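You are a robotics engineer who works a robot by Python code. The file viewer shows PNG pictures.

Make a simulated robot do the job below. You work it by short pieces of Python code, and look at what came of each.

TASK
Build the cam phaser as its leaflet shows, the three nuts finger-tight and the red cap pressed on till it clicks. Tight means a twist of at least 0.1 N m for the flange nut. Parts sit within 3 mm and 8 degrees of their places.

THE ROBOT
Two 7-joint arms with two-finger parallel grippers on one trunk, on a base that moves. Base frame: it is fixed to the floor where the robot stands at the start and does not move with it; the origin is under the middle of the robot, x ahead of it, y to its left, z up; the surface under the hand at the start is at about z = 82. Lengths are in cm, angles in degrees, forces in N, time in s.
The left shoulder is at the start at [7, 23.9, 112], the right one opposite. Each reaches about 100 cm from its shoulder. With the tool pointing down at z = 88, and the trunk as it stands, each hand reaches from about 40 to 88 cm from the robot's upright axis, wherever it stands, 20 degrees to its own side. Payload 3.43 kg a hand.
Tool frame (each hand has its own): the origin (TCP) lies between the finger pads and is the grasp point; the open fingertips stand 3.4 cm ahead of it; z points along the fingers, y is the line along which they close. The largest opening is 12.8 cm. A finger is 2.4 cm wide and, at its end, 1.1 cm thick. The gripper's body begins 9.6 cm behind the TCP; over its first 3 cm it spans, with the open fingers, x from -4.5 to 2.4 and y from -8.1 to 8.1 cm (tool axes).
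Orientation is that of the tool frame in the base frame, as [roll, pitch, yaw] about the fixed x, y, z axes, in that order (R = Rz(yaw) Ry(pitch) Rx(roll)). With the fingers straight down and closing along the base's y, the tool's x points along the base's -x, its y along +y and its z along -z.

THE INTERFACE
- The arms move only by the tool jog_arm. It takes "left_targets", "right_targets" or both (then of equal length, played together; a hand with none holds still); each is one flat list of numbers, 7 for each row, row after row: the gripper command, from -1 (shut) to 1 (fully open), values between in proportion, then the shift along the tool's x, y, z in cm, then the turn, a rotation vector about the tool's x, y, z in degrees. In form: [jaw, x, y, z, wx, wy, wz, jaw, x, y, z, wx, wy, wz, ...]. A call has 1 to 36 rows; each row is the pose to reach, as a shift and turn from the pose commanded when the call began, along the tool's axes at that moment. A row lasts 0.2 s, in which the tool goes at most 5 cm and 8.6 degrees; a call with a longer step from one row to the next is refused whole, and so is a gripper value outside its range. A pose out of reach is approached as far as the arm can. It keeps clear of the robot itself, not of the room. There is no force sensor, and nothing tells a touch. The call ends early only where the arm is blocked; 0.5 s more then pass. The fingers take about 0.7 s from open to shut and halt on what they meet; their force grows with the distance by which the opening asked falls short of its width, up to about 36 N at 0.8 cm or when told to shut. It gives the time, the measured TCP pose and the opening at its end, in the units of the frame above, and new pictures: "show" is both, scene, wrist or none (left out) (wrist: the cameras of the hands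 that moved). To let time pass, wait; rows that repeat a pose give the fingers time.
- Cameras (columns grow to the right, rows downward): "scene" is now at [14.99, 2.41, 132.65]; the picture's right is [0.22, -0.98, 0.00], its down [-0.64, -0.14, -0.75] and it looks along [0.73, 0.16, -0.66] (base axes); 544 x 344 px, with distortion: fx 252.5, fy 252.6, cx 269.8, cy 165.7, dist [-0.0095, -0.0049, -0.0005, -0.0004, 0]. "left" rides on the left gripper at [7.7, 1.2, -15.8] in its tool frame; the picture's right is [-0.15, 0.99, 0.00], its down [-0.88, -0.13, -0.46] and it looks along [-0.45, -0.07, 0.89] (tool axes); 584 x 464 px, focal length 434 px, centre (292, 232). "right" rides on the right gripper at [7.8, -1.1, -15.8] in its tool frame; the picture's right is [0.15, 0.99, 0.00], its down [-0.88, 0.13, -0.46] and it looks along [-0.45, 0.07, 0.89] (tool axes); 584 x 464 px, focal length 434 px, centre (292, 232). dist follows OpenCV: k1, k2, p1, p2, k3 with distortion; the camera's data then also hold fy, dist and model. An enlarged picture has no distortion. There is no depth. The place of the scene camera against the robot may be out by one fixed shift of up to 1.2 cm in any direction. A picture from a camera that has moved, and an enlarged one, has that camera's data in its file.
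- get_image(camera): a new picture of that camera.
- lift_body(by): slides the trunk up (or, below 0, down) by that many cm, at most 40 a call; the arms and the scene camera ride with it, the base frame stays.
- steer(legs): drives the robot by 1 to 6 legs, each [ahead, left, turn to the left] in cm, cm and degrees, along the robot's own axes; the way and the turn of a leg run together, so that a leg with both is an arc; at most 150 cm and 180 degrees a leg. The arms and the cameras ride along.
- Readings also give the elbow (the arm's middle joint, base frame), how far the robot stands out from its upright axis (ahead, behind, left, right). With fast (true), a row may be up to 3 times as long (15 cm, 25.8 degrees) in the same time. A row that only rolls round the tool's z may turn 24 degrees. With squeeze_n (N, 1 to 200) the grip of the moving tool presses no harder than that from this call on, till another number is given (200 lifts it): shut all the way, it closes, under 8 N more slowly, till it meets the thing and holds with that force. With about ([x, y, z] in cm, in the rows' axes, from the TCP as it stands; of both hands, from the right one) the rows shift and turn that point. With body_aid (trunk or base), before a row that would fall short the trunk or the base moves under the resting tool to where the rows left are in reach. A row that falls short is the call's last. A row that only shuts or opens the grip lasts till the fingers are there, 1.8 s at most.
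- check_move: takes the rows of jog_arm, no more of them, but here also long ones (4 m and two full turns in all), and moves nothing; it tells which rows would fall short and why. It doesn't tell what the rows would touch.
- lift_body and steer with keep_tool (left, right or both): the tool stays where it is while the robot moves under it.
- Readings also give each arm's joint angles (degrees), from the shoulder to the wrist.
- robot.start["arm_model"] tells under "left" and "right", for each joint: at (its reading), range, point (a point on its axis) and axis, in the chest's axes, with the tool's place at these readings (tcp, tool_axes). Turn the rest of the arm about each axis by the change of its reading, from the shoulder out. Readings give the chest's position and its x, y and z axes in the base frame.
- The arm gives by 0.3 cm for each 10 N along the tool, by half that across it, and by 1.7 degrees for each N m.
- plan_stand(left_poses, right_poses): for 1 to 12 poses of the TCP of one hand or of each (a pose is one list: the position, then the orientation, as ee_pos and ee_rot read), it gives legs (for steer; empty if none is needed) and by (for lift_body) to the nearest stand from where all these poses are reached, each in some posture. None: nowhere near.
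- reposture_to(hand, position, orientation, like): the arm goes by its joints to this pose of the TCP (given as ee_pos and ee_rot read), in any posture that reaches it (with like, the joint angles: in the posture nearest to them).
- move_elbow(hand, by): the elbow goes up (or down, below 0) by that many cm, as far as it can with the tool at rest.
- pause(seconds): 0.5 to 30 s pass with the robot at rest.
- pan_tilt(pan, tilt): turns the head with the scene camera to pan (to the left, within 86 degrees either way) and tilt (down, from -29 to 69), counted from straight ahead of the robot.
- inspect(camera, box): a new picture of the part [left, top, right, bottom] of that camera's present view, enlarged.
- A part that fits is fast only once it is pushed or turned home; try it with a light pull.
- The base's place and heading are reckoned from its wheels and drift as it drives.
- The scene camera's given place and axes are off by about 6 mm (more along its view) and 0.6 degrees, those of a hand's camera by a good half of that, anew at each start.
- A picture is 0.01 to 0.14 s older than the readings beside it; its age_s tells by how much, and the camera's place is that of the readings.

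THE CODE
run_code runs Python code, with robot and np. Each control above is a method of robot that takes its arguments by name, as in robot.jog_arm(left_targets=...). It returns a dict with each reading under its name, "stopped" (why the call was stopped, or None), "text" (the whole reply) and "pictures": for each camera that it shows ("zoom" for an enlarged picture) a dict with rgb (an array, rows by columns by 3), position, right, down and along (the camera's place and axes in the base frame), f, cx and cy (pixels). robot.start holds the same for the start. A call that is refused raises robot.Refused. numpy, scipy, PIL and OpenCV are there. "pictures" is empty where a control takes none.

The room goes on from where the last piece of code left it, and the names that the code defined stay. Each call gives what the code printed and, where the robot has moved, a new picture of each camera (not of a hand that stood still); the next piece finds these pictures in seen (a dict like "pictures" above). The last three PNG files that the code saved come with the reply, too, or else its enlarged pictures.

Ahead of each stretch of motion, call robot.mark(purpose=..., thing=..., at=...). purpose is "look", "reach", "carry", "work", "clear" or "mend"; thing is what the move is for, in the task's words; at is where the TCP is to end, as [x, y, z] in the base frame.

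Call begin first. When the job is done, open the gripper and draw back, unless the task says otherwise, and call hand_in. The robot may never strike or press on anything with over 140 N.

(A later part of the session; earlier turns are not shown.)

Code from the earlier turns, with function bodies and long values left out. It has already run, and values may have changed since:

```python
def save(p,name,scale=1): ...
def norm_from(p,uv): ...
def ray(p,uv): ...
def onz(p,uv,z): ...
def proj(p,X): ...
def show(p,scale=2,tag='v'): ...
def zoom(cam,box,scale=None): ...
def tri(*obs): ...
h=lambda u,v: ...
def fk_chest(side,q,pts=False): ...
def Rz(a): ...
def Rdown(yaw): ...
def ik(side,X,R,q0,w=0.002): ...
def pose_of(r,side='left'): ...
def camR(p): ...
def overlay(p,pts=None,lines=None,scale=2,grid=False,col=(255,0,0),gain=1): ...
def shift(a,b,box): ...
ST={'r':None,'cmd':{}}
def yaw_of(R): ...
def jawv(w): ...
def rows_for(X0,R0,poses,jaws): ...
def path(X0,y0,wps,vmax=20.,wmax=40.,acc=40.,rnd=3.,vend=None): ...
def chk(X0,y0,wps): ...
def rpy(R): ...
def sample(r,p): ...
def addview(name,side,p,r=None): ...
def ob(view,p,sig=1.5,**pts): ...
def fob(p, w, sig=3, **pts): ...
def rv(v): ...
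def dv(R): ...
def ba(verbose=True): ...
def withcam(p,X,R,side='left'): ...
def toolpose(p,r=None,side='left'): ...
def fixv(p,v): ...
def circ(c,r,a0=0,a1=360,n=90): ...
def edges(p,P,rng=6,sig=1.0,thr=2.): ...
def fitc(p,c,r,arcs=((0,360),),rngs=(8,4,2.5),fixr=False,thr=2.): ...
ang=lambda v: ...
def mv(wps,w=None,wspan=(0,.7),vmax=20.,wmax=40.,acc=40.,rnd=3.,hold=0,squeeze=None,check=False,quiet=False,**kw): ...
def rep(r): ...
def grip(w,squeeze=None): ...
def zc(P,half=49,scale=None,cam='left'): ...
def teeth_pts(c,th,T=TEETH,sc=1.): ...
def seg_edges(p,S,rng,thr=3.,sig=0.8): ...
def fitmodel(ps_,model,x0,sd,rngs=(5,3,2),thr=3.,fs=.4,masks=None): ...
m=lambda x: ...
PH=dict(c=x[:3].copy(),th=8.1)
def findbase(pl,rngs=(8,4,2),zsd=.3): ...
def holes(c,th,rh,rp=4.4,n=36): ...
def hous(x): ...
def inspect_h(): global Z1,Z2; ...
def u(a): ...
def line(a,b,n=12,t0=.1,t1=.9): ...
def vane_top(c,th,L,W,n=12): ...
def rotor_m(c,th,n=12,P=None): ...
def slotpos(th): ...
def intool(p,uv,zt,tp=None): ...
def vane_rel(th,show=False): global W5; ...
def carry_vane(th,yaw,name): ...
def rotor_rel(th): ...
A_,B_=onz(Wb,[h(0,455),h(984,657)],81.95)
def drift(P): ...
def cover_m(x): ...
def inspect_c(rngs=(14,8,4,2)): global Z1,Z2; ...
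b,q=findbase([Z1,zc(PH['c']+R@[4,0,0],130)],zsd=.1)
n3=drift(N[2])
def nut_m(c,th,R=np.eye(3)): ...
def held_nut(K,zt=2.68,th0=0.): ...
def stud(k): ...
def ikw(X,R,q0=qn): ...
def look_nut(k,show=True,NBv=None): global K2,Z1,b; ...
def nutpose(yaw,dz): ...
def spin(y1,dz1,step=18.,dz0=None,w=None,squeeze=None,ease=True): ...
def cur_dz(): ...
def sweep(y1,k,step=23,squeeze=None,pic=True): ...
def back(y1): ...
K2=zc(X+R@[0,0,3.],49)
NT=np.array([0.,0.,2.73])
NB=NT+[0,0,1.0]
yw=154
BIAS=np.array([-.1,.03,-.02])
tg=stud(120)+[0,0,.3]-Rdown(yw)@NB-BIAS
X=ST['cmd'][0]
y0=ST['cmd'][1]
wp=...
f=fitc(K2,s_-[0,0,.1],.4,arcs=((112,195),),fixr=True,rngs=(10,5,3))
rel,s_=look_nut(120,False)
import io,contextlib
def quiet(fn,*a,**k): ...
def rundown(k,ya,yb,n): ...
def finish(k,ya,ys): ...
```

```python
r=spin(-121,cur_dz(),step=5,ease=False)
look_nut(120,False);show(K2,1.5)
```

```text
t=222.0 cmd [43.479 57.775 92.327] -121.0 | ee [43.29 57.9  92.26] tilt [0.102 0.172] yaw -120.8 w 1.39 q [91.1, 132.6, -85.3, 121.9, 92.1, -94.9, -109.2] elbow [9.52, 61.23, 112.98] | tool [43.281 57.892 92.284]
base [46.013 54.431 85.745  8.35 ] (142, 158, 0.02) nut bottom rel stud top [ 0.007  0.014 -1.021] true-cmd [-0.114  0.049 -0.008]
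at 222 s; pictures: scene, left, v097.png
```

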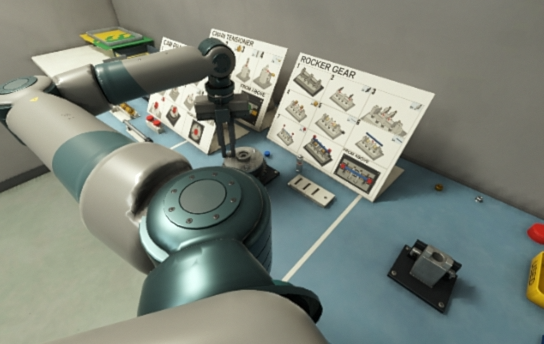

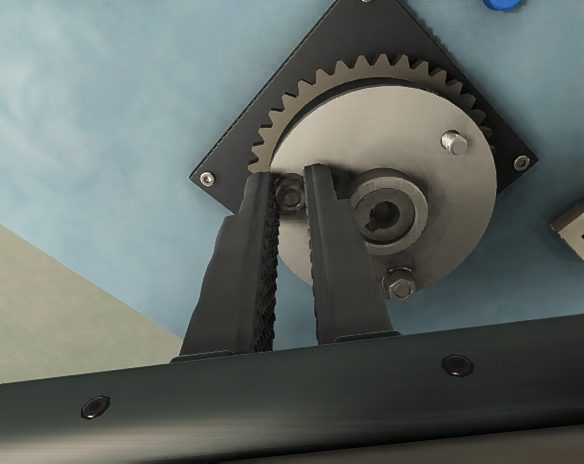

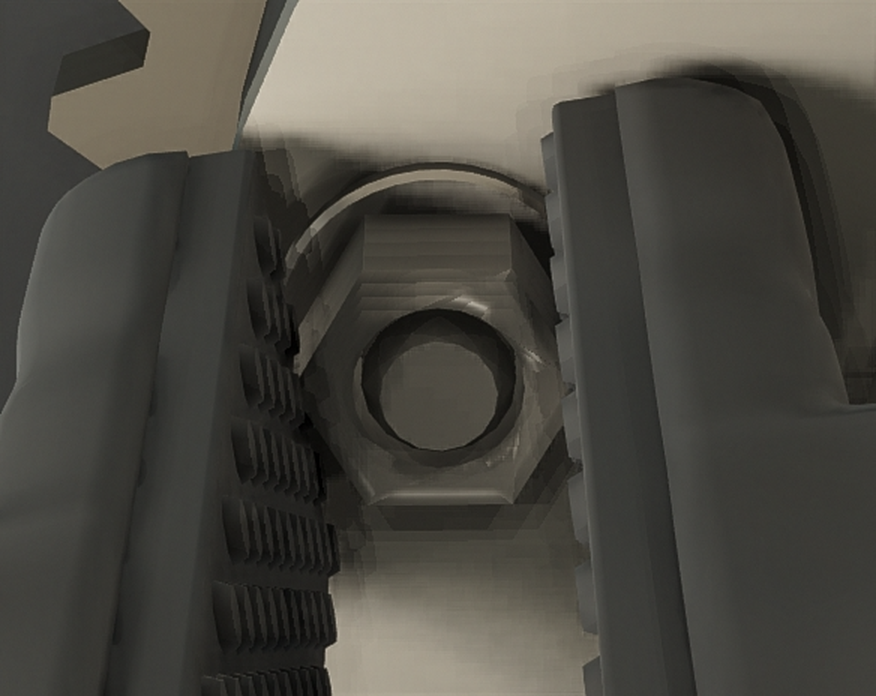

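```python
X,R=ST['tp'];print('yaw lag',yaw_of(R)-(b[3]-8.38)-ST['cmd'][1])
print('n3',n3,'edge dist',(A_-n3)@u(8.4),(B_-n3)@u(8.4))
Zw=zoom('scene',[180,10,290,150],2)
Zn=zoom('scene',[434,170,524,227],2)
```

```text
yaw lag 0.3178118317382257
n3 [90.668  6.315 82.15 ] edge dist 3.850922200569279 3.829203406925508
v098.png
v099.png
at 222 s; pictures: v098.png, v099.png
```

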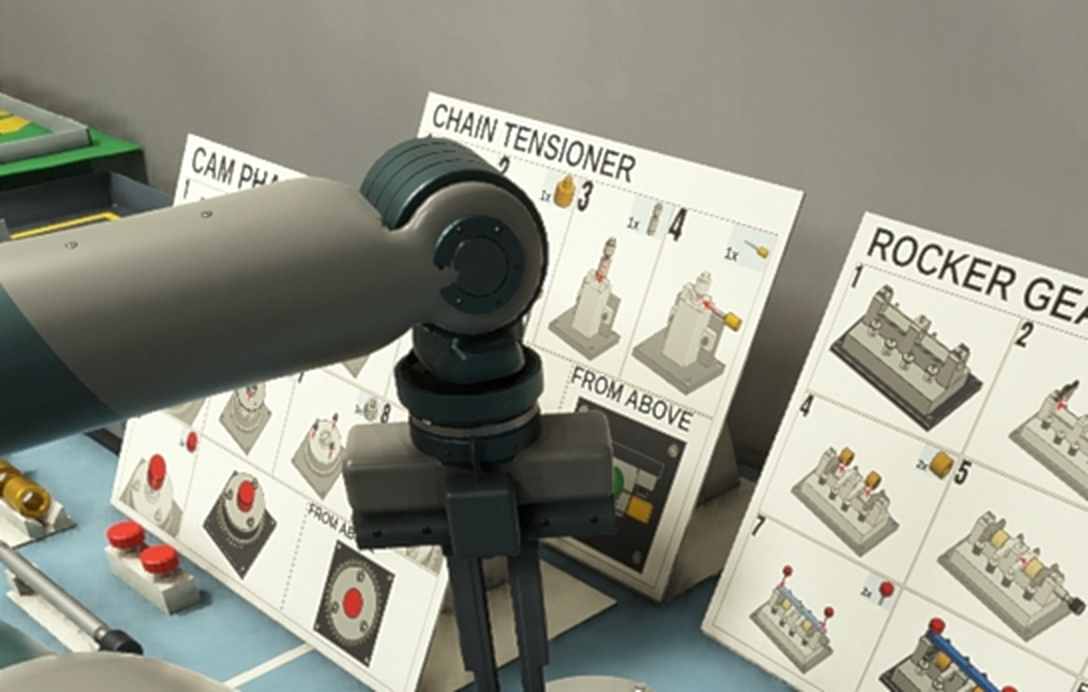

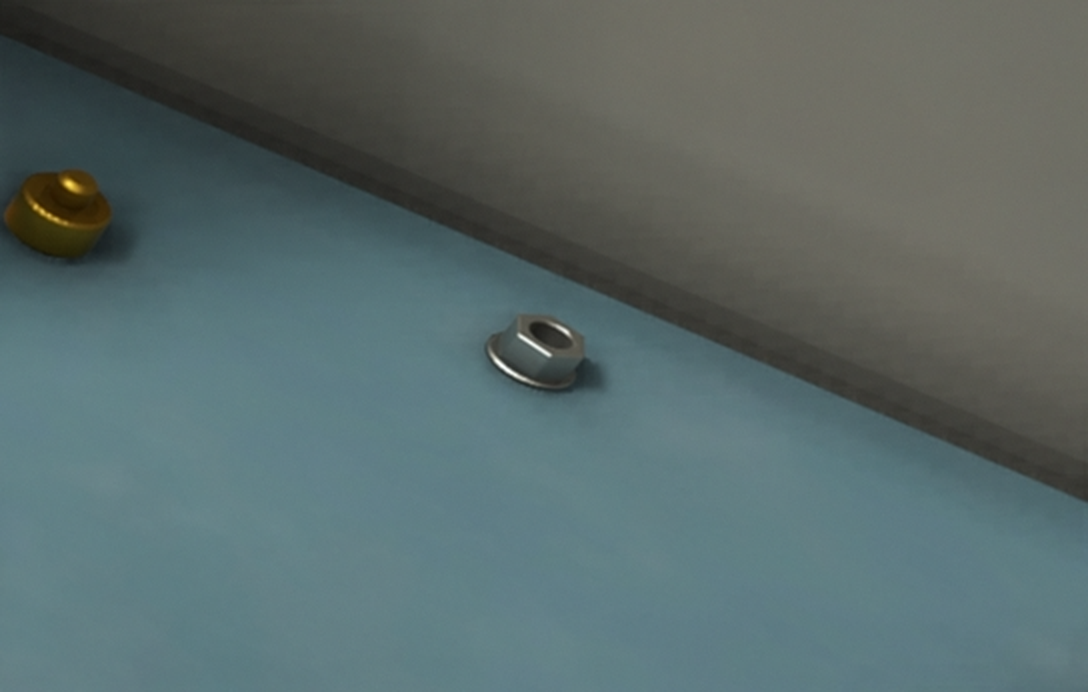

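```python
robot.mark(purpose='clear',thing='second flange nut',at=[43.5,57.8,97])
r=grip(1.9,200)
look_nut(120,False);show(K2,1.5);X,R=ST['tp'];print('yaw lag',yaw_of(R)-(b[3]-8.38)-ST['cmd'][1])
P=onz(Zn,[h(520,315),h(556,317),h(584,337),h(551,354),h(517,333)],83);c=onz(Zn,h(551,334),83);print([round(ang(v)) for v in P-c],np.linalg.norm(P-c,axis=1))
ST['tilt']=0.
def Rt(yaw,t): return Rdown(yaw)@rv([0,-t,0])
def path5(P0,wps,vmax=20.,wmax=40.,acc=40.,rnd=3.):
    P=[np.array(P0,float)]+[np.r_[w[0],w[1],w[2]] for w in wps];V=[(w[3] if len(w)>3 else vmax) for w in wps]
    pts=[P[0]];vs=[V[0]]
    def seg(a,b,v):
        n=max(2,int(max(np.linalg.norm((b-a)[:3])/0.05,np.linalg.norm((b-a)[3:])/0.3)))
        for t in np.linspace(0,1,n)[1:]: pts.append(a+(b-a)*t);vs.append(v)
    cur=P[0]
    for i in range(1,len(P)):
        if i<len(P)-1:
            l0=np.linalg.norm((P[i]-P[i-1])[:3]);l1=np.linalg.norm((P[i+1]-P[i])[:3])
            a=P[i]+(P[i-1]-P[i])*min(rnd,l0*.5)/max(l0,1e-6);b=P[i]+(P[i+1]-P[i])*min(rnd,l1*.5)/max(l1,1e-6)
            seg(cur,a,V[i-1])
            for t in np.linspace(0,1,80)[1:]: pts.append((1-t)**2*a+2*t*(1-t)*P[i]+t*t*b);vs.append(V[i-1]*(1-t)+V[i]*t)
            cur=b
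        else: seg(cur,P[i],V[i-1])
    pts=np.array(pts);vs=np.array(vs)[1:]
    d=np.diff(pts,axis=0);dl=np.linalg.norm(d[:,:3],axis=1);da=np.linalg.norm(d[:,3:],axis=1)
    ds=np.maximum(np.maximum(dl,da*vmax/wmax),1e-7);v=np.minimum(vmax,vs*ds/np.maximum(dl,1e-9))
    s=np.cumsum(ds)-ds/2;v=np.minimum(v,np.sqrt(2*acc*s));v=np.minimum(v,np.sqrt(2*acc*(ds.sum()-s)))
    for i in range(1,len(v)): v[i]=min(v[i],np.sqrt(v[i-1]**2+2*acc*ds[i]))
    for i in range(len(v)-2,-1,-1): v[i]=min(v[i],np.sqrt(v[i+1]**2+2*acc*ds[i]))
    t=np.r_[0,np.cumsum(ds/v)];n=max(1,int(np.ceil(t[-1]/0.2)));tt=np.linspace(0,t[-1],n+1)[1:]
    return np.stack([np.interp(tt,t,pts[:,k]) for k in range(5)],1)
def mvt(wps,w=None,wspan=(0,.7),check=False,**k):
    X0,y0=ST['cmd'];t0=ST['tilt'];pp=path5(np.r_[X0,y0,t0],[(np.array(a[0],float),)+tuple(a[1:]) for a in wps],**k)
    n=len(pp);w0=ST['w'];w1=w0 if w is None else w;assert n<=36,n
    ws=[w0+(w1-w0)*np.clip(((i+1)/n-wspan[0])/(wspan[1]-wspan[0]),0,1) for i in range(n)]
    rows=rows_for(X0,Rt(y0,t0),[(p[:3],Rt(p[3],p[4])) for p in pp],[jawv(a) for a in ws])
    if check: return n,robot.check_move(left_targets=rows)['text']
    r=robot.jog_arm(left_targets=rows,show='wrist')
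    ST['cmd']=[pp[-1][:3].copy(),float(pp[-1][3])];ST['tilt']=float(pp[-1][4]);ST['w']=w1;ST['r']=r
    if r['stopped']: print('STOPPED',r['text'])
    rep(r);return r
nw=u(8.4);wall=A_@nw
def wallgap(X,R):
    P=np.array([[x,y,z] for x in(-4.5,2.4) for y in(-8.1,8.1) for z in(-9.6,-15)])@R.T+X
    return wall-(P@nw).max(), wall-((X-23.6*R[:,2])@nw+5)
for dy in(0,10,20):
    for t in(10,14,18):
        R=Rt(8.4+dy,t);X=np.r_[n3[:2],82.5]-R@[0,0,3.2];print(dy,t,np.round(wallgap(X,R),1))
```

```text
t=222.8 cmd [43.479 57.775 92.327] -121.0 | ee [43.2  57.76 92.31] tilt [0.017 0.223] yaw -120.9 w 1.86 q [91.0, 132.6, -85.2, 121.9, 92.1, -95.0, -109.2] elbow [9.79, 61.13, 112.78] | tool [43.223 57.806 92.326]
base [45.989 54.389 85.751  8.356] (143, 155, 0.03) nut bottom rel stud top [-0.032 -0.027 -0.986] true-cmd [-0.149  0.006  0.028]
yaw lag 0.25991765011667667
[81, 11, -46, -161, 139] [0.696 0.715 0.718 0.748 0.778]
0 10 [1.6 3.5]
0 14 [2.6 5.3]
0 18 [3.5 7.1]
10 10 [0.3 3.4]
10 14 [1.2 5.2]
10 18 [2.1 7. ]
20 10 [-1.   3.2]
20 14 [-0.1  4.9]
20 18 [0.8 6.6]
at 223 s; pictures: scene, left, v100.png
```

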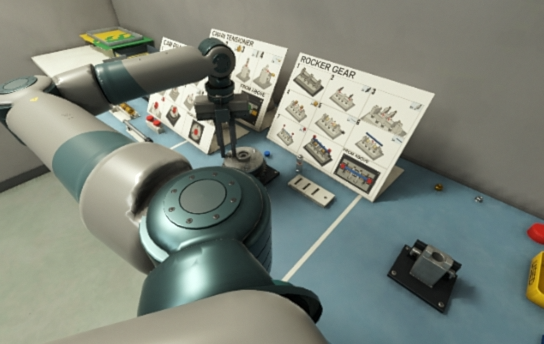

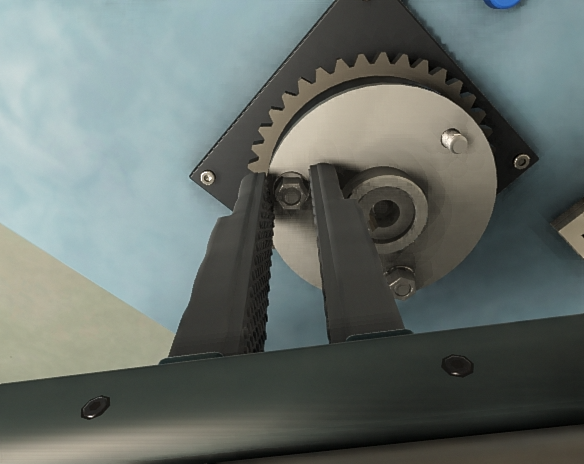

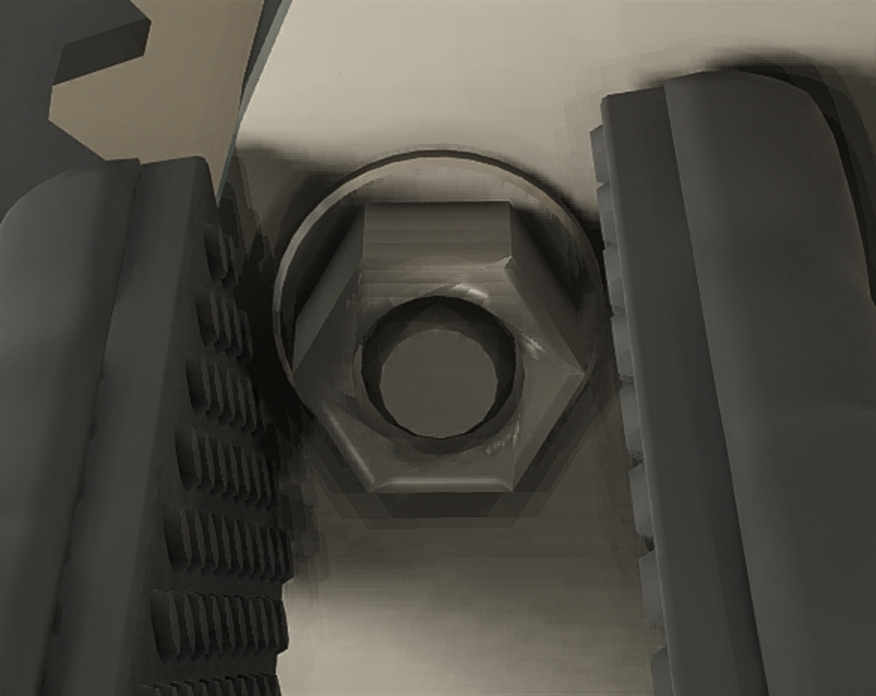

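```python
yw,tl=14,15;Rg=Rt(yw,tl)
def tcp_for(nutc,yaw,t,tipz,xo=.2):
    """TCP so that the fingertip edge passes the nut's axis at height tipz, the axis at tool x = xo there"""
    return np.r_[nutc[:2],tipz]-Rt(yaw,t)@[xo,0,3.4]
g=tcp_for(n3,yw,tl,82.4);hov=g+[-.4,-.06,1.7];print(g,wallgap(g,Rg),wallgap(hov,Rg))
X=ST['cmd'][0]
wp=[([X[0],X[1],97],-121,0,10),([58,30,98.5],-50,4),([80,7,96],yw-3,tl),(hov+[-.5,0,2],yw,tl,12),(hov,yw,tl,3)]
print(mvt(wp,check=True,rnd=5,vmax=24,wmax=41,w=2.3))
lc=np.array([66.9,24.4,82.]);e2=np.array([np.sin(np.radians(29.5))*nw[0],np.sin(np.radians(29.5))*nw[1],np.cos(np.radians(29.5))])
LP=np.array([lc+a*e2+c_*u(98.4) for a in np.linspace(0,31.2,16) for c_ in np.linspace(0,42,15)])
r_=ST['r'];Cp=np.array(r_['chest position']);Ax=np.array(r_['chest axes']).T
for q1 in (70,85,100):
  o=[]
  for p_ in path5(np.r_[X,-121,0],[(np.array(a[0],float),)+tuple(a[1:]) for a in wp],rnd=5,vmax=24,wmax=41)[::3]:
    q,e=ikw(p_[:3],Rt(p_[3],p_[4]),np.array([q1,60,-85,100,90,-90,0.]));P=fk_chest('left',q,True)[2]@Ax.T+Cp
    o.append((round(min(np.linalg.norm(LP-(P[3]+(P[5]-P[3])*t),axis=1).min() for t in np.linspace(0,1,12))),round(P[3][2])))
  print(o)
```

```text
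[90.002  6.148 85.736] (np.float64(1.8909056929583272), np.float64(5.6134217745600665)) (np.float64(2.295379607857271), np.float64(6.017895689459024))
(27, 'every row is in reach')
[(33, 117), (33, 118), (31, 117), (28, 115), (24, 114), (20, 114), (17, 114), (13, 111), (12, 110)]
[(33, 115), (33, 117), (31, 116), (28, 114), (24, 115), (21, 115), (17, 115), (14, 112), (12, 111)]
[(33, 114), (33, 116), (31, 115), (28, 114), (24, 115), (21, 116), (17, 116), (14, 114), (12, 112)]
at 223 s; pictures: scene
```

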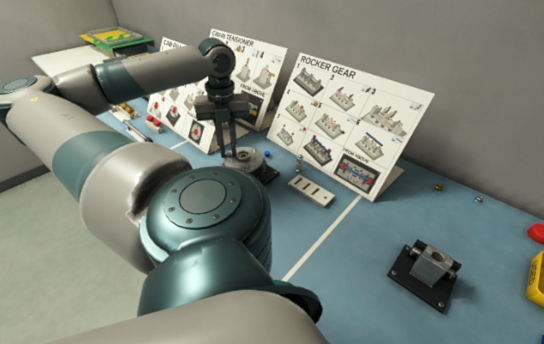

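```python
robot.mark(purpose='reach',thing='third flange nut',at=list(map(float,g)))
r=mvt(wp,rnd=5,vmax=24,wmax=41,w=2.3,wspan=(.2,.6))
K1=zc(np.r_[n3[:2],82.6],60,2)
```

```text
t=228.8 cmd [89.602  6.088 87.436] 14.0 | ee [89.57  6.28 87.31] tilt [14.466  3.683] yaw 13.9 w 2.2 q [76.9, 41.3, -71.4, 78.5, 64.0, -92.3, 69.7] elbow [62.54, 31.47, 106.49] | tool [89.51   6.247 87.32 ]
v101.png
at 229 s; pictures: scene, left, v101.png
```

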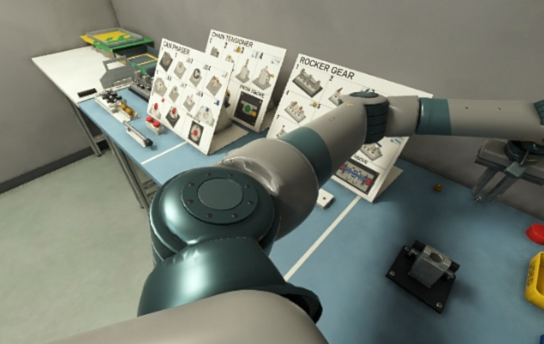

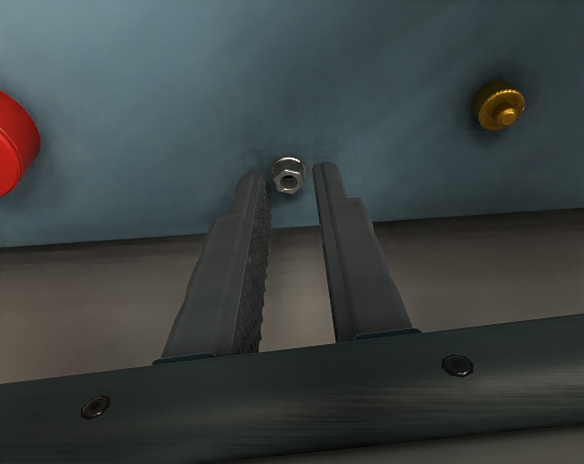

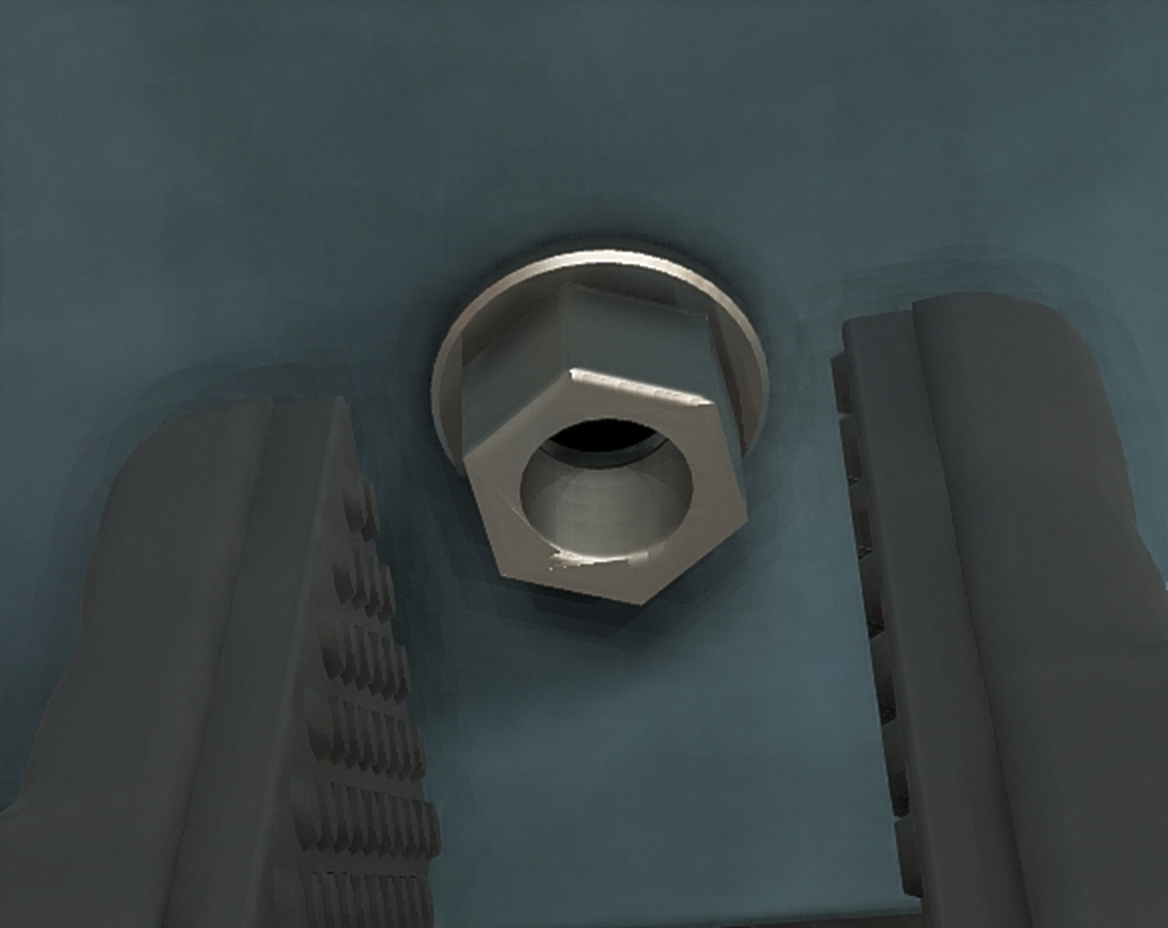

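```python
X,R=ST['tp']
for z in (82.9,83.0,83.1):
    P=onz(K1,[h(570,369),h(715,402),h(748,520),h(641,606),h(501,575),h(464,461)],z);c=P.mean(0);f=fitc(K1,c,.433,rngs=(6,3,2));th=np.mean([(ang(v)-20+30)%60-30 for v in P-c])+20
    print(z,f[:2],np.linalg.norm(P-c,axis=1).mean(),th)
p=withcam(ST['p'],*ST['tp']);E=onz(p,[(0,247),(583,208)],82);print(E,(E-c)@nw)
capv=zc(drift([88.84,-8.03,83.5]),60,1.5)
```

```text
82.9 (array([90.616,  6.416, 82.9  ]), np.float64(0.4363015351469631)) 0.7505362401604816 19.066433267992636
83.0 (array([90.546,  6.405, 83.   ]), np.float64(0.43412511720507024)) 0.7462464693471887 19.066433267992636
83.1 (array([90.475,  6.395, 83.1  ]), np.float64(0.4315873043675583)) 0.7419566985339001 19.066433267992725
[[96.709 -9.417 82.   ]
 [91.968 23.283 82.   ]] [3.861 3.948]
v102.png
at 229 s; pictures: v102.png
```

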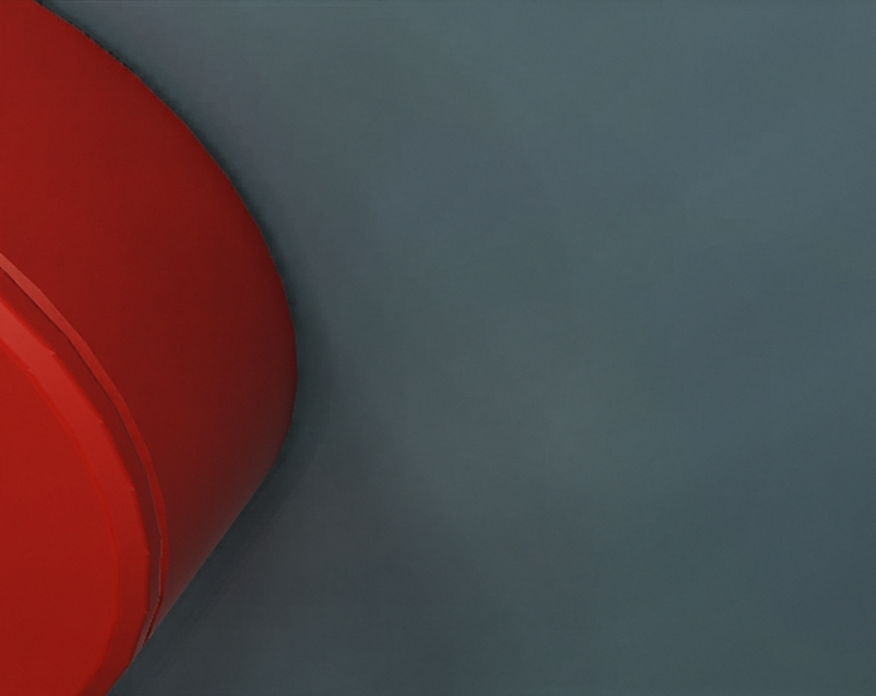

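```python
yw=17.;nc=np.array([90.54,6.40,83.0]);g=tcp_for(nc,yw,tl,82.42);print(wallgap(g,Rt(yw,tl)))
off=ST['cmd'][0]-X;print(off)
r=mvt([(g+off*[.8,.8,.8],yw,tl)],vmax=3,w=2.0)
r=grip(0)
X,R=ST['tp'];K2=zc(nc-[0,0,.3],49)
f=fitc(K2,nc,.433,rngs=(20,10,4,2));print(f);NT=R.T@(f[0]-X);NA=R.T@[0,0,-1.];print(NT,NA)
overlay(K2,None,list(nut_m(f[0],yaw_of(R)))+[circ(f[0]-[0,0,.85],.88)])
```

```text
(np.float64(1.592085389008517), np.float64(5.683841383871496))
[ 0.092 -0.159  0.116]
t=230.0 cmd [89.957  6.072 85.849] 17.0 | ee [90.03  6.25 85.86] tilt [14.061  4.403] yaw 17.0 w 2.06 q [75.8, 40.3, -71.5, 76.6, 62.9, -91.7, 72.1] elbow [62.63, 30.81, 106.2] | tool [90.053  6.247 85.774]
t=230.6 cmd [89.957  6.072 85.849] 17.0 | ee [90.04  6.25 85.84] tilt [14.031  4.499] yaw 17.0 w 1.22 q [75.8, 40.3, -71.5, 76.5, 62.9, -91.7, 72.1] elbow [62.72, 30.69, 105.87] | tool [90.061  6.249 85.76 ]
(array([90.727,  6.465, 83.   ]), np.float64(0.4357439391795016), 0.0019122891816525933, 104)
[ 0.039 -0.001  2.846] [ 0.259 -0.004  0.966]
at 231 s; pictures: scene, left, v103.png
```

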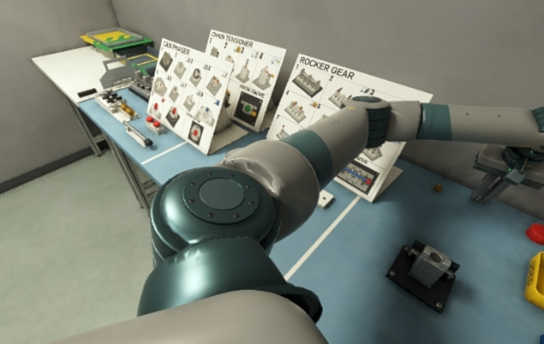

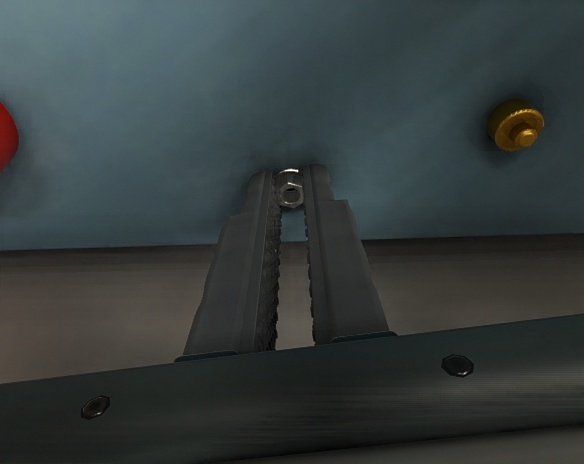

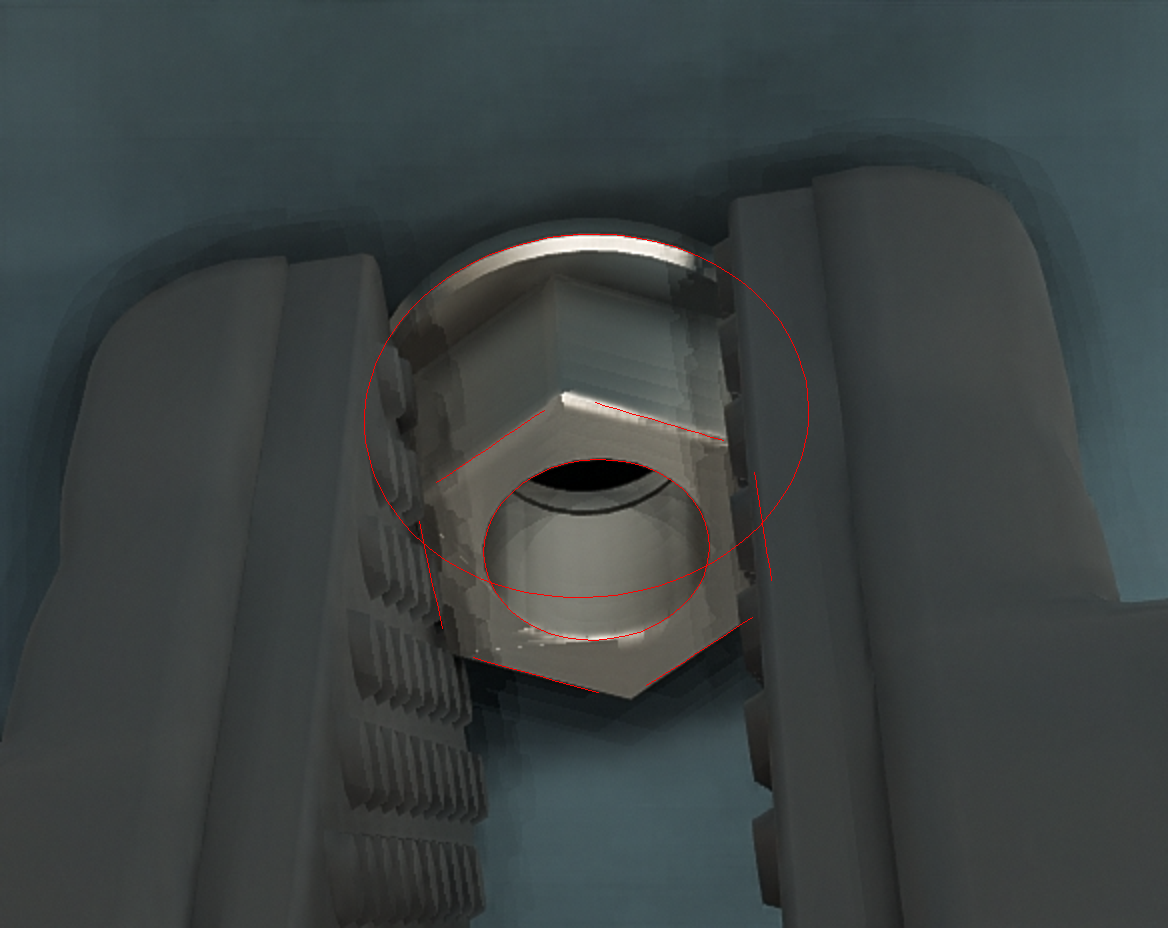

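```python
NT=np.array([.055,0,2.81]);NA=np.array([np.sin(np.radians(15)),0,np.cos(np.radians(15))]);NB=NT+NA
FP=np.array([[x,s,y,z] for x in np.linspace(-1.2,1.2,9) for s in(-1,1) for y in(0,.55,1.1) for z in np.linspace(1.4,3.4,9)])
def bossgap(X,R,w):
    P=np.stack([FP[:,0],FP[:,1]*(w/2+FP[:,2]),FP[:,3]],1)@R.T+X-PH['c']
    dr=np.linalg.norm(P[:,:2],axis=1)-2.0;dz=P[:,2]-4.2
    return np.where((dr>0)&(dz>0),np.hypot(dr,dz),np.maximum(dr,dz)).min()
for y in (28,58,88,118,148):
    R_=Rt(y,15);X_=stud(0)-[0,0,.5]-R_@NB;print(y,round(bossgap(X_,R_,1.22),2),round(bossgap(X_,R_,1.9),2))
yw=88;tg=stud(0)+[0,0,.35]-Rt(yw,15)@NB-BIAS;X=ST['cmd'][0]
wp=[(X+[-.8,-.1,3.5],17,15,8),([80,8,97],22,15),([58,30,98.5],55,15),([tg[0],tg[1],97.5],yw,15),(tg+[0,0,1],yw,15,7),(tg,yw,15,1.5)]
print(mvt(wp,check=True,rnd=5,vmax=24,wmax=41))
```

```text
28 0.97 0.96
58 0.37 0.14
88 0.62 0.28
118 0.44 0.1
148 0.29 0.14
(22, 'every row is in reach')
at 231 s; pictures: scene
```

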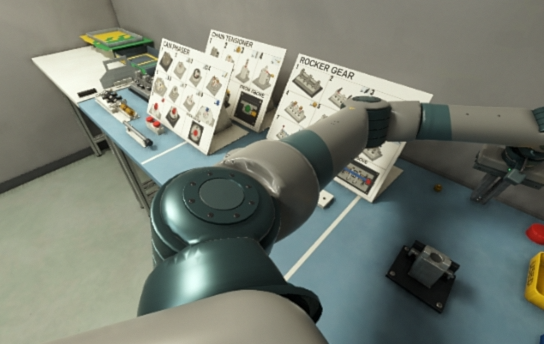

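```python
robot.mark(purpose='carry',thing='third flange nut',at=list(map(float,tg-[0,0,.85])))
r=mvt(wp,rnd=5,vmax=24,wmax=41)
rel,s_=look_nut(0)
```

```text
t=235.5 cmd [50.526 54.303 93.708] 88.0 | ee [50.43 54.31 93.68] tilt [ 0.672 15.01 ] yaw 88.2 w 1.21 q [74.1, 120.3, -76.6, 128.0, 82.7, -91.9, 119.0] elbow [19.29, 62.55, 119.25] | tool [50.465 54.369 93.67 ]
v104.png
v105.png
base [46.053 54.406 85.789  8.431] (115, 124, 0.02) nut bottom rel stud top [0.085 0.006 0.325] true-cmd [-0.018  0.023 -0.047]
at 235 s; pictures: scene, left, v104.png, v105.png
```

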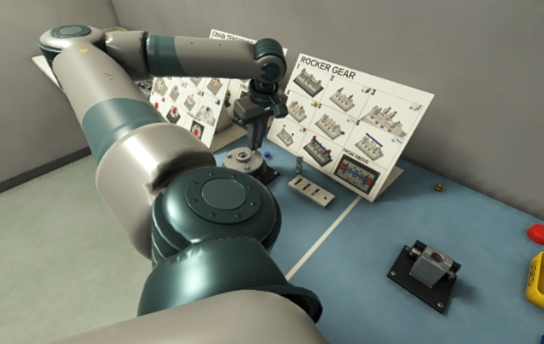

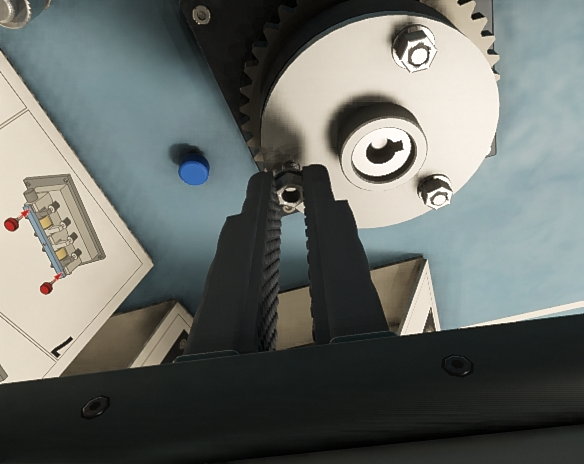

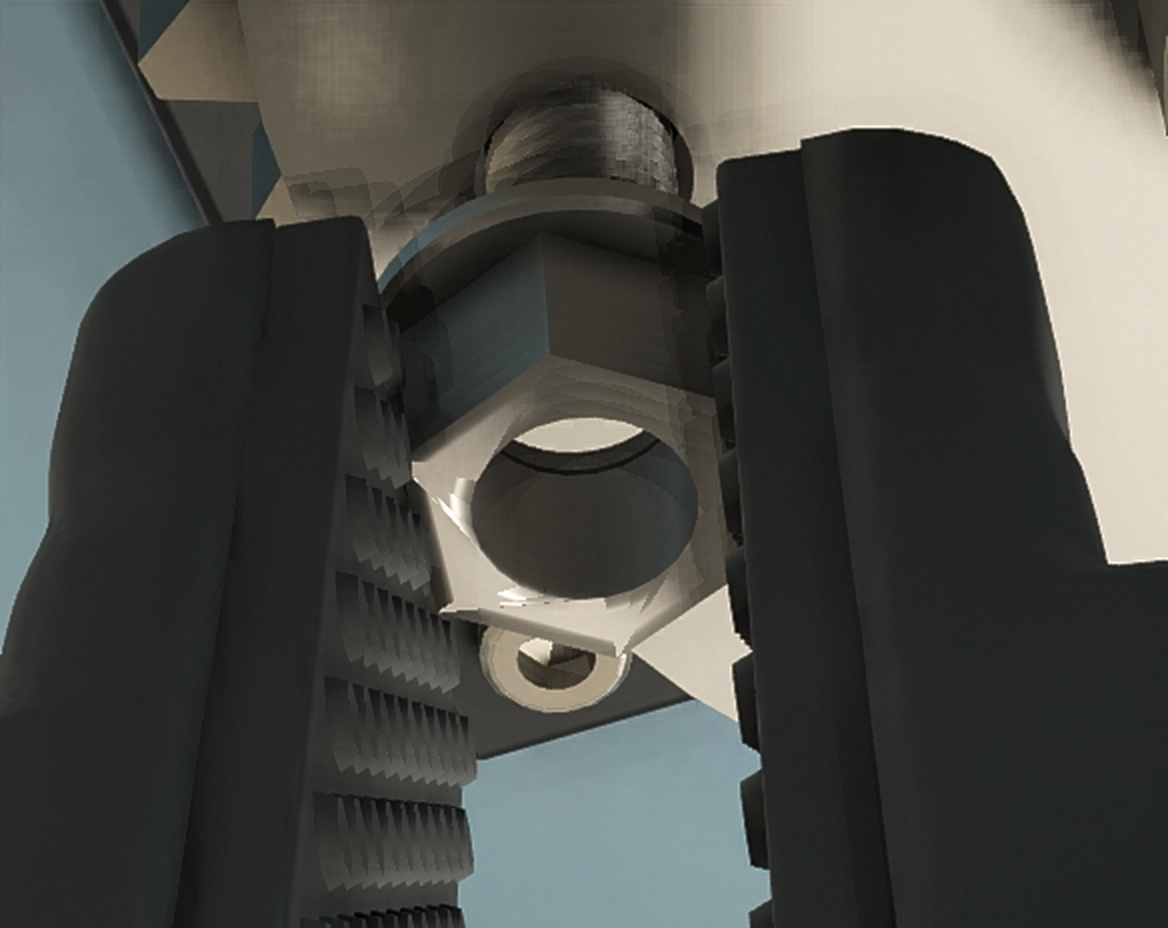

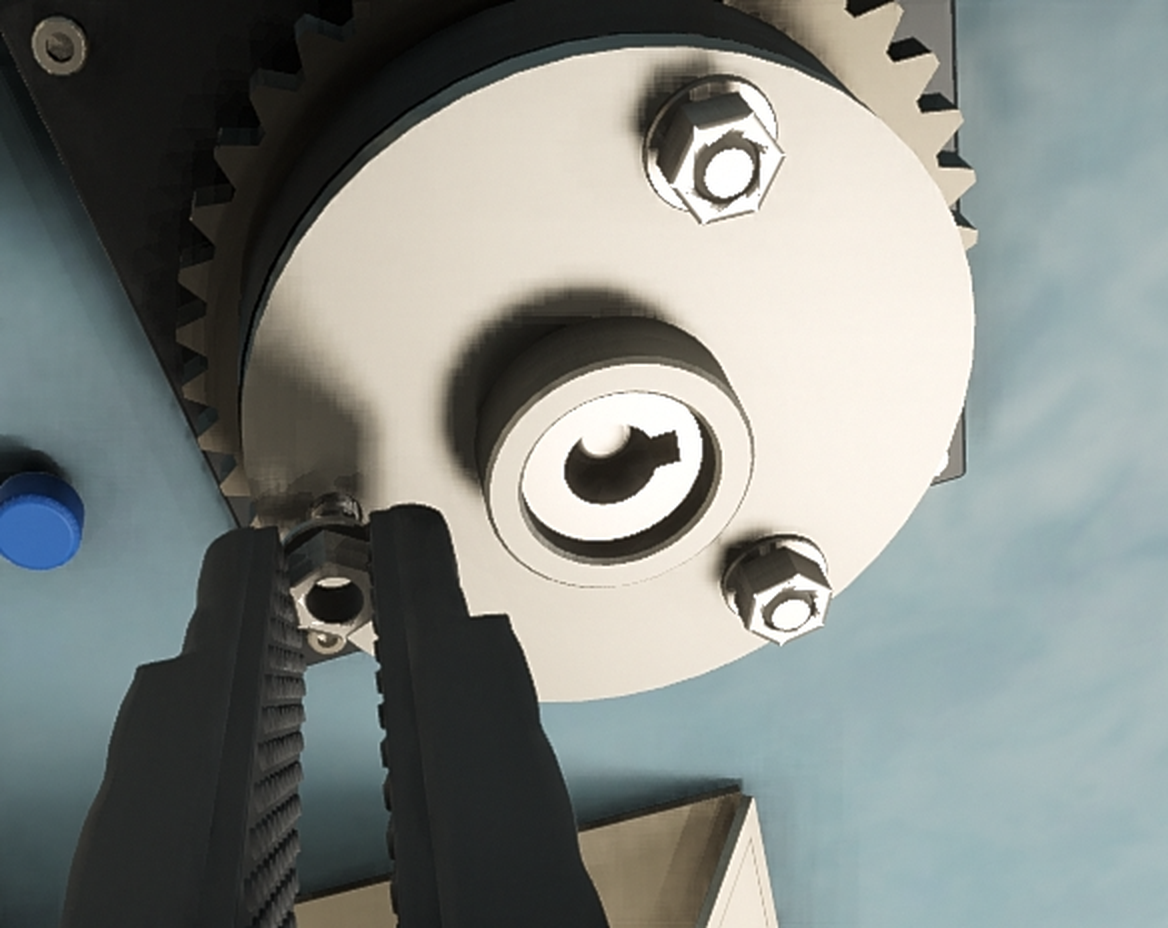

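```python
c0=ST['cmd'][0]-[.05,rel[1],rel[2]]
r=mvt([(c0+[0,0,.2],yw,15,.5),(c0+[0,0,-.2],yw,15,.9),(c0+[0,0,-.55],yw,15,1.1)],vmax=1.2,rnd=.05)
rel,s_=look_nut(0,False);show(K2)
```

```text
t=236.9 cmd [50.476 54.297 92.833] 88.0 | ee [50.52 54.31 92.89] tilt [ 0.695 14.912] yaw 88.1 w 1.22 q [73.9, 120.5, -77.9, 128.3, 81.8, -90.6, 119.3] elbow [19.49, 62.18, 119.31] | tool [50.482 54.322 92.897]
base [46.16  54.363 85.818  8.39 ] (119, 130, 0.03) nut bottom rel stud top [-0.     0.001 -0.477] true-cmd [-0.057  0.025  0.026]
at 237 s; pictures: scene, left, v106.png
```

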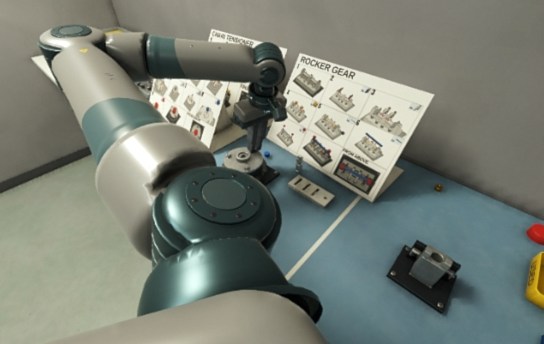

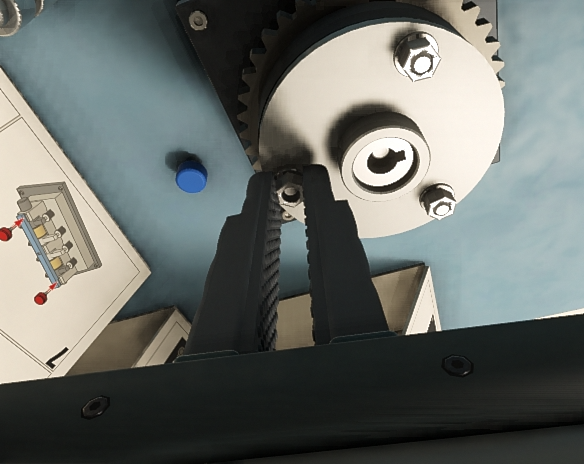

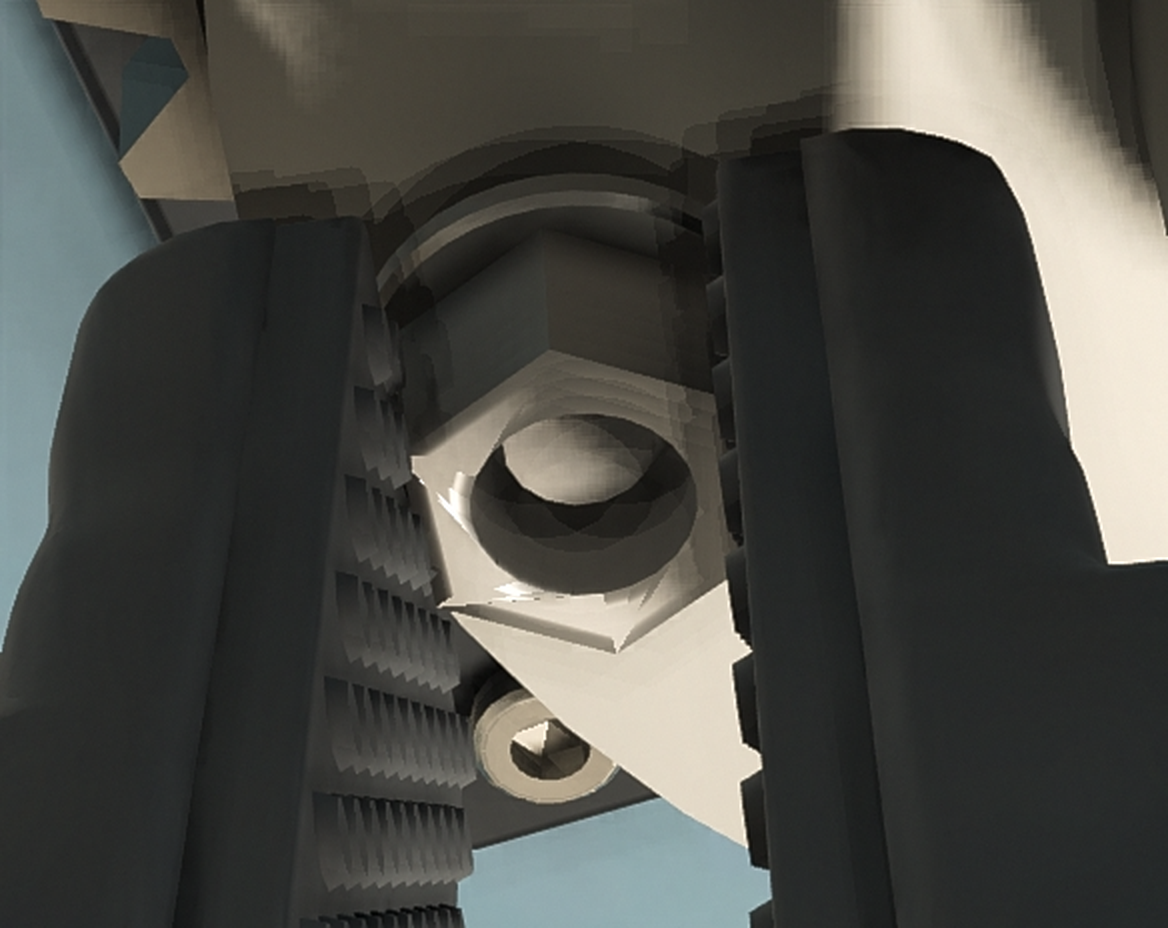

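```python
AX=ST['cmd'][0]+Rt(88,15)@NB-rel*[1,1,0]+[0,0,.55]+[.02,0,0];print(AX,stud(0)-BIAS)
AX[2]=(stud(0)-BIAS)[2]-.02
robot.mark(purpose='work',thing='third flange nut',at=list(map(float,AX+[0,0,2.7])))
r=grip(1.9)
NB0=NB.copy();NB1=np.array([0,0,3.72]);wp=[]
for a in np.linspace(0,1,7)[1:]:
    y=88+60*a;t=15*(1-a);nb=NB0*(1-a)+NB1*a
    X_=AX+[0,0,-.5]-Rt(y,t)@nb;wp.append((X_,y,t));print(round(bossgap(X_+BIAS,Rt(y,t),1.9),2),end=' ')
print(mvt(wp,check=True,rnd=.02,vmax=5,wmax=38,acc=12))
r=mvt(wp,rnd=.02,vmax=5,wmax=38,acc=12)
NT=np.array([0,0,2.72]);NB=NB1
rel,s_=look_nut(0,False);show(K2)
```

```text
[50.519 54.969 89.655] [50.549 54.977 89.63 ]
t=237.8 cmd [50.476 54.297 92.833] 88.0 | ee [50.34 54.43 92.88] tilt [ 0.698 15.008] yaw 88.1 w 1.91 q [73.8, 120.5, -78.1, 128.2, 81.7, -90.5, 119.3] elbow [19.36, 62.87, 118.99] | tool [50.344 54.471 92.826]
0.32 0.26 0.07 -0.04 0.03 0.27 (10, 'every row is in reach')
t=240.1 cmd [50.519 54.969 92.83 ] 148.0 | ee [50.36 54.97 92.88] tilt [-0.053 -0.085] yaw 148.1 w 1.91 q [78.7, 122.8, -80.5, 118.5, 95.4, -87.1, 166.4] elbow [17.25, 62.73, 118.16] | tool [50.36  55.056 92.897]
base [46.056 54.465 85.804  8.372] (144, 162, 0.22) nut bottom rel stud top [-0.056 -0.059 -0.457] true-cmd [-0.118 -0.015  0.043]
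at 240 s; pictures: scene, left, v107.png
```

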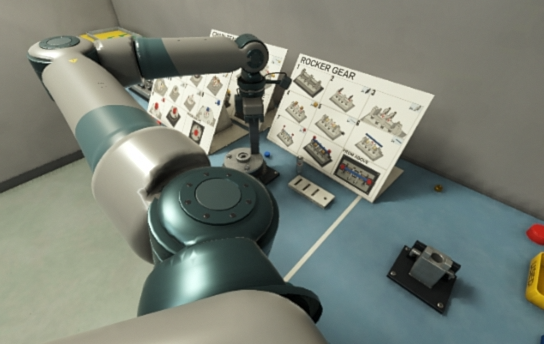

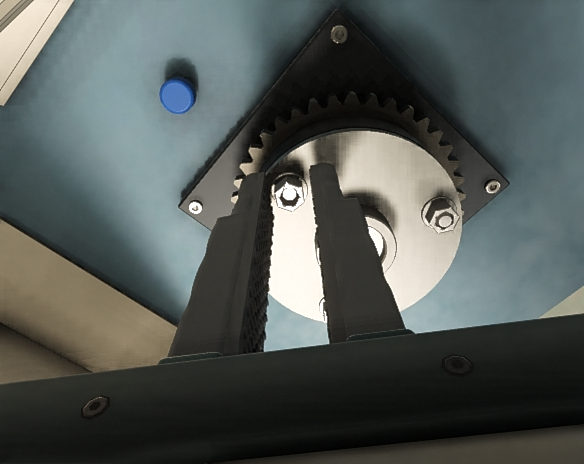

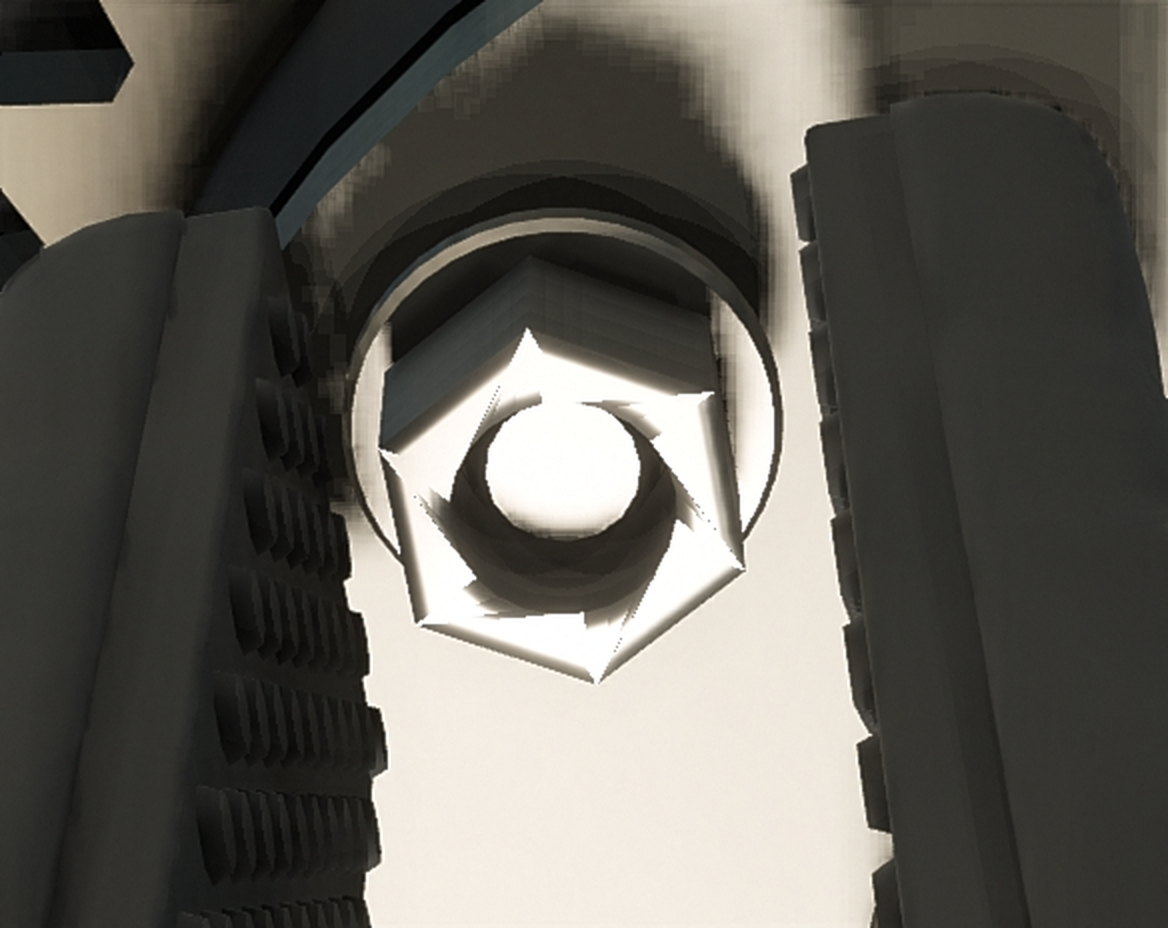

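```python
AX=AX+[.04,.045,0]
quiet(grip,0)
r=spin(-182,-.62,dz0=-.78,step=22)
rel,s_=look_nut(0,False);show(K2,1.5)
```

```text
t=244.5 cmd [50.559 55.014 92.71 ] -182.0 | ee [50.52 55.07 92.68] tilt [-0.106 -0.197] yaw 178.3 w 1.22 q [86.3, 122.1, -83.3, 118.2, 93.5, -92.2, -163.3] elbow [17.32, 62.52, 114.94] | tool [50.451 55.089 92.718]
base [46.083 54.444 85.769  8.287] (164, 191, 0.23) nut bottom rel stud top [ 0.004 -0.    -0.601] true-cmd [-0.095 -0.007  0.019]
at 244 s; pictures: scene, left, v108.png
```

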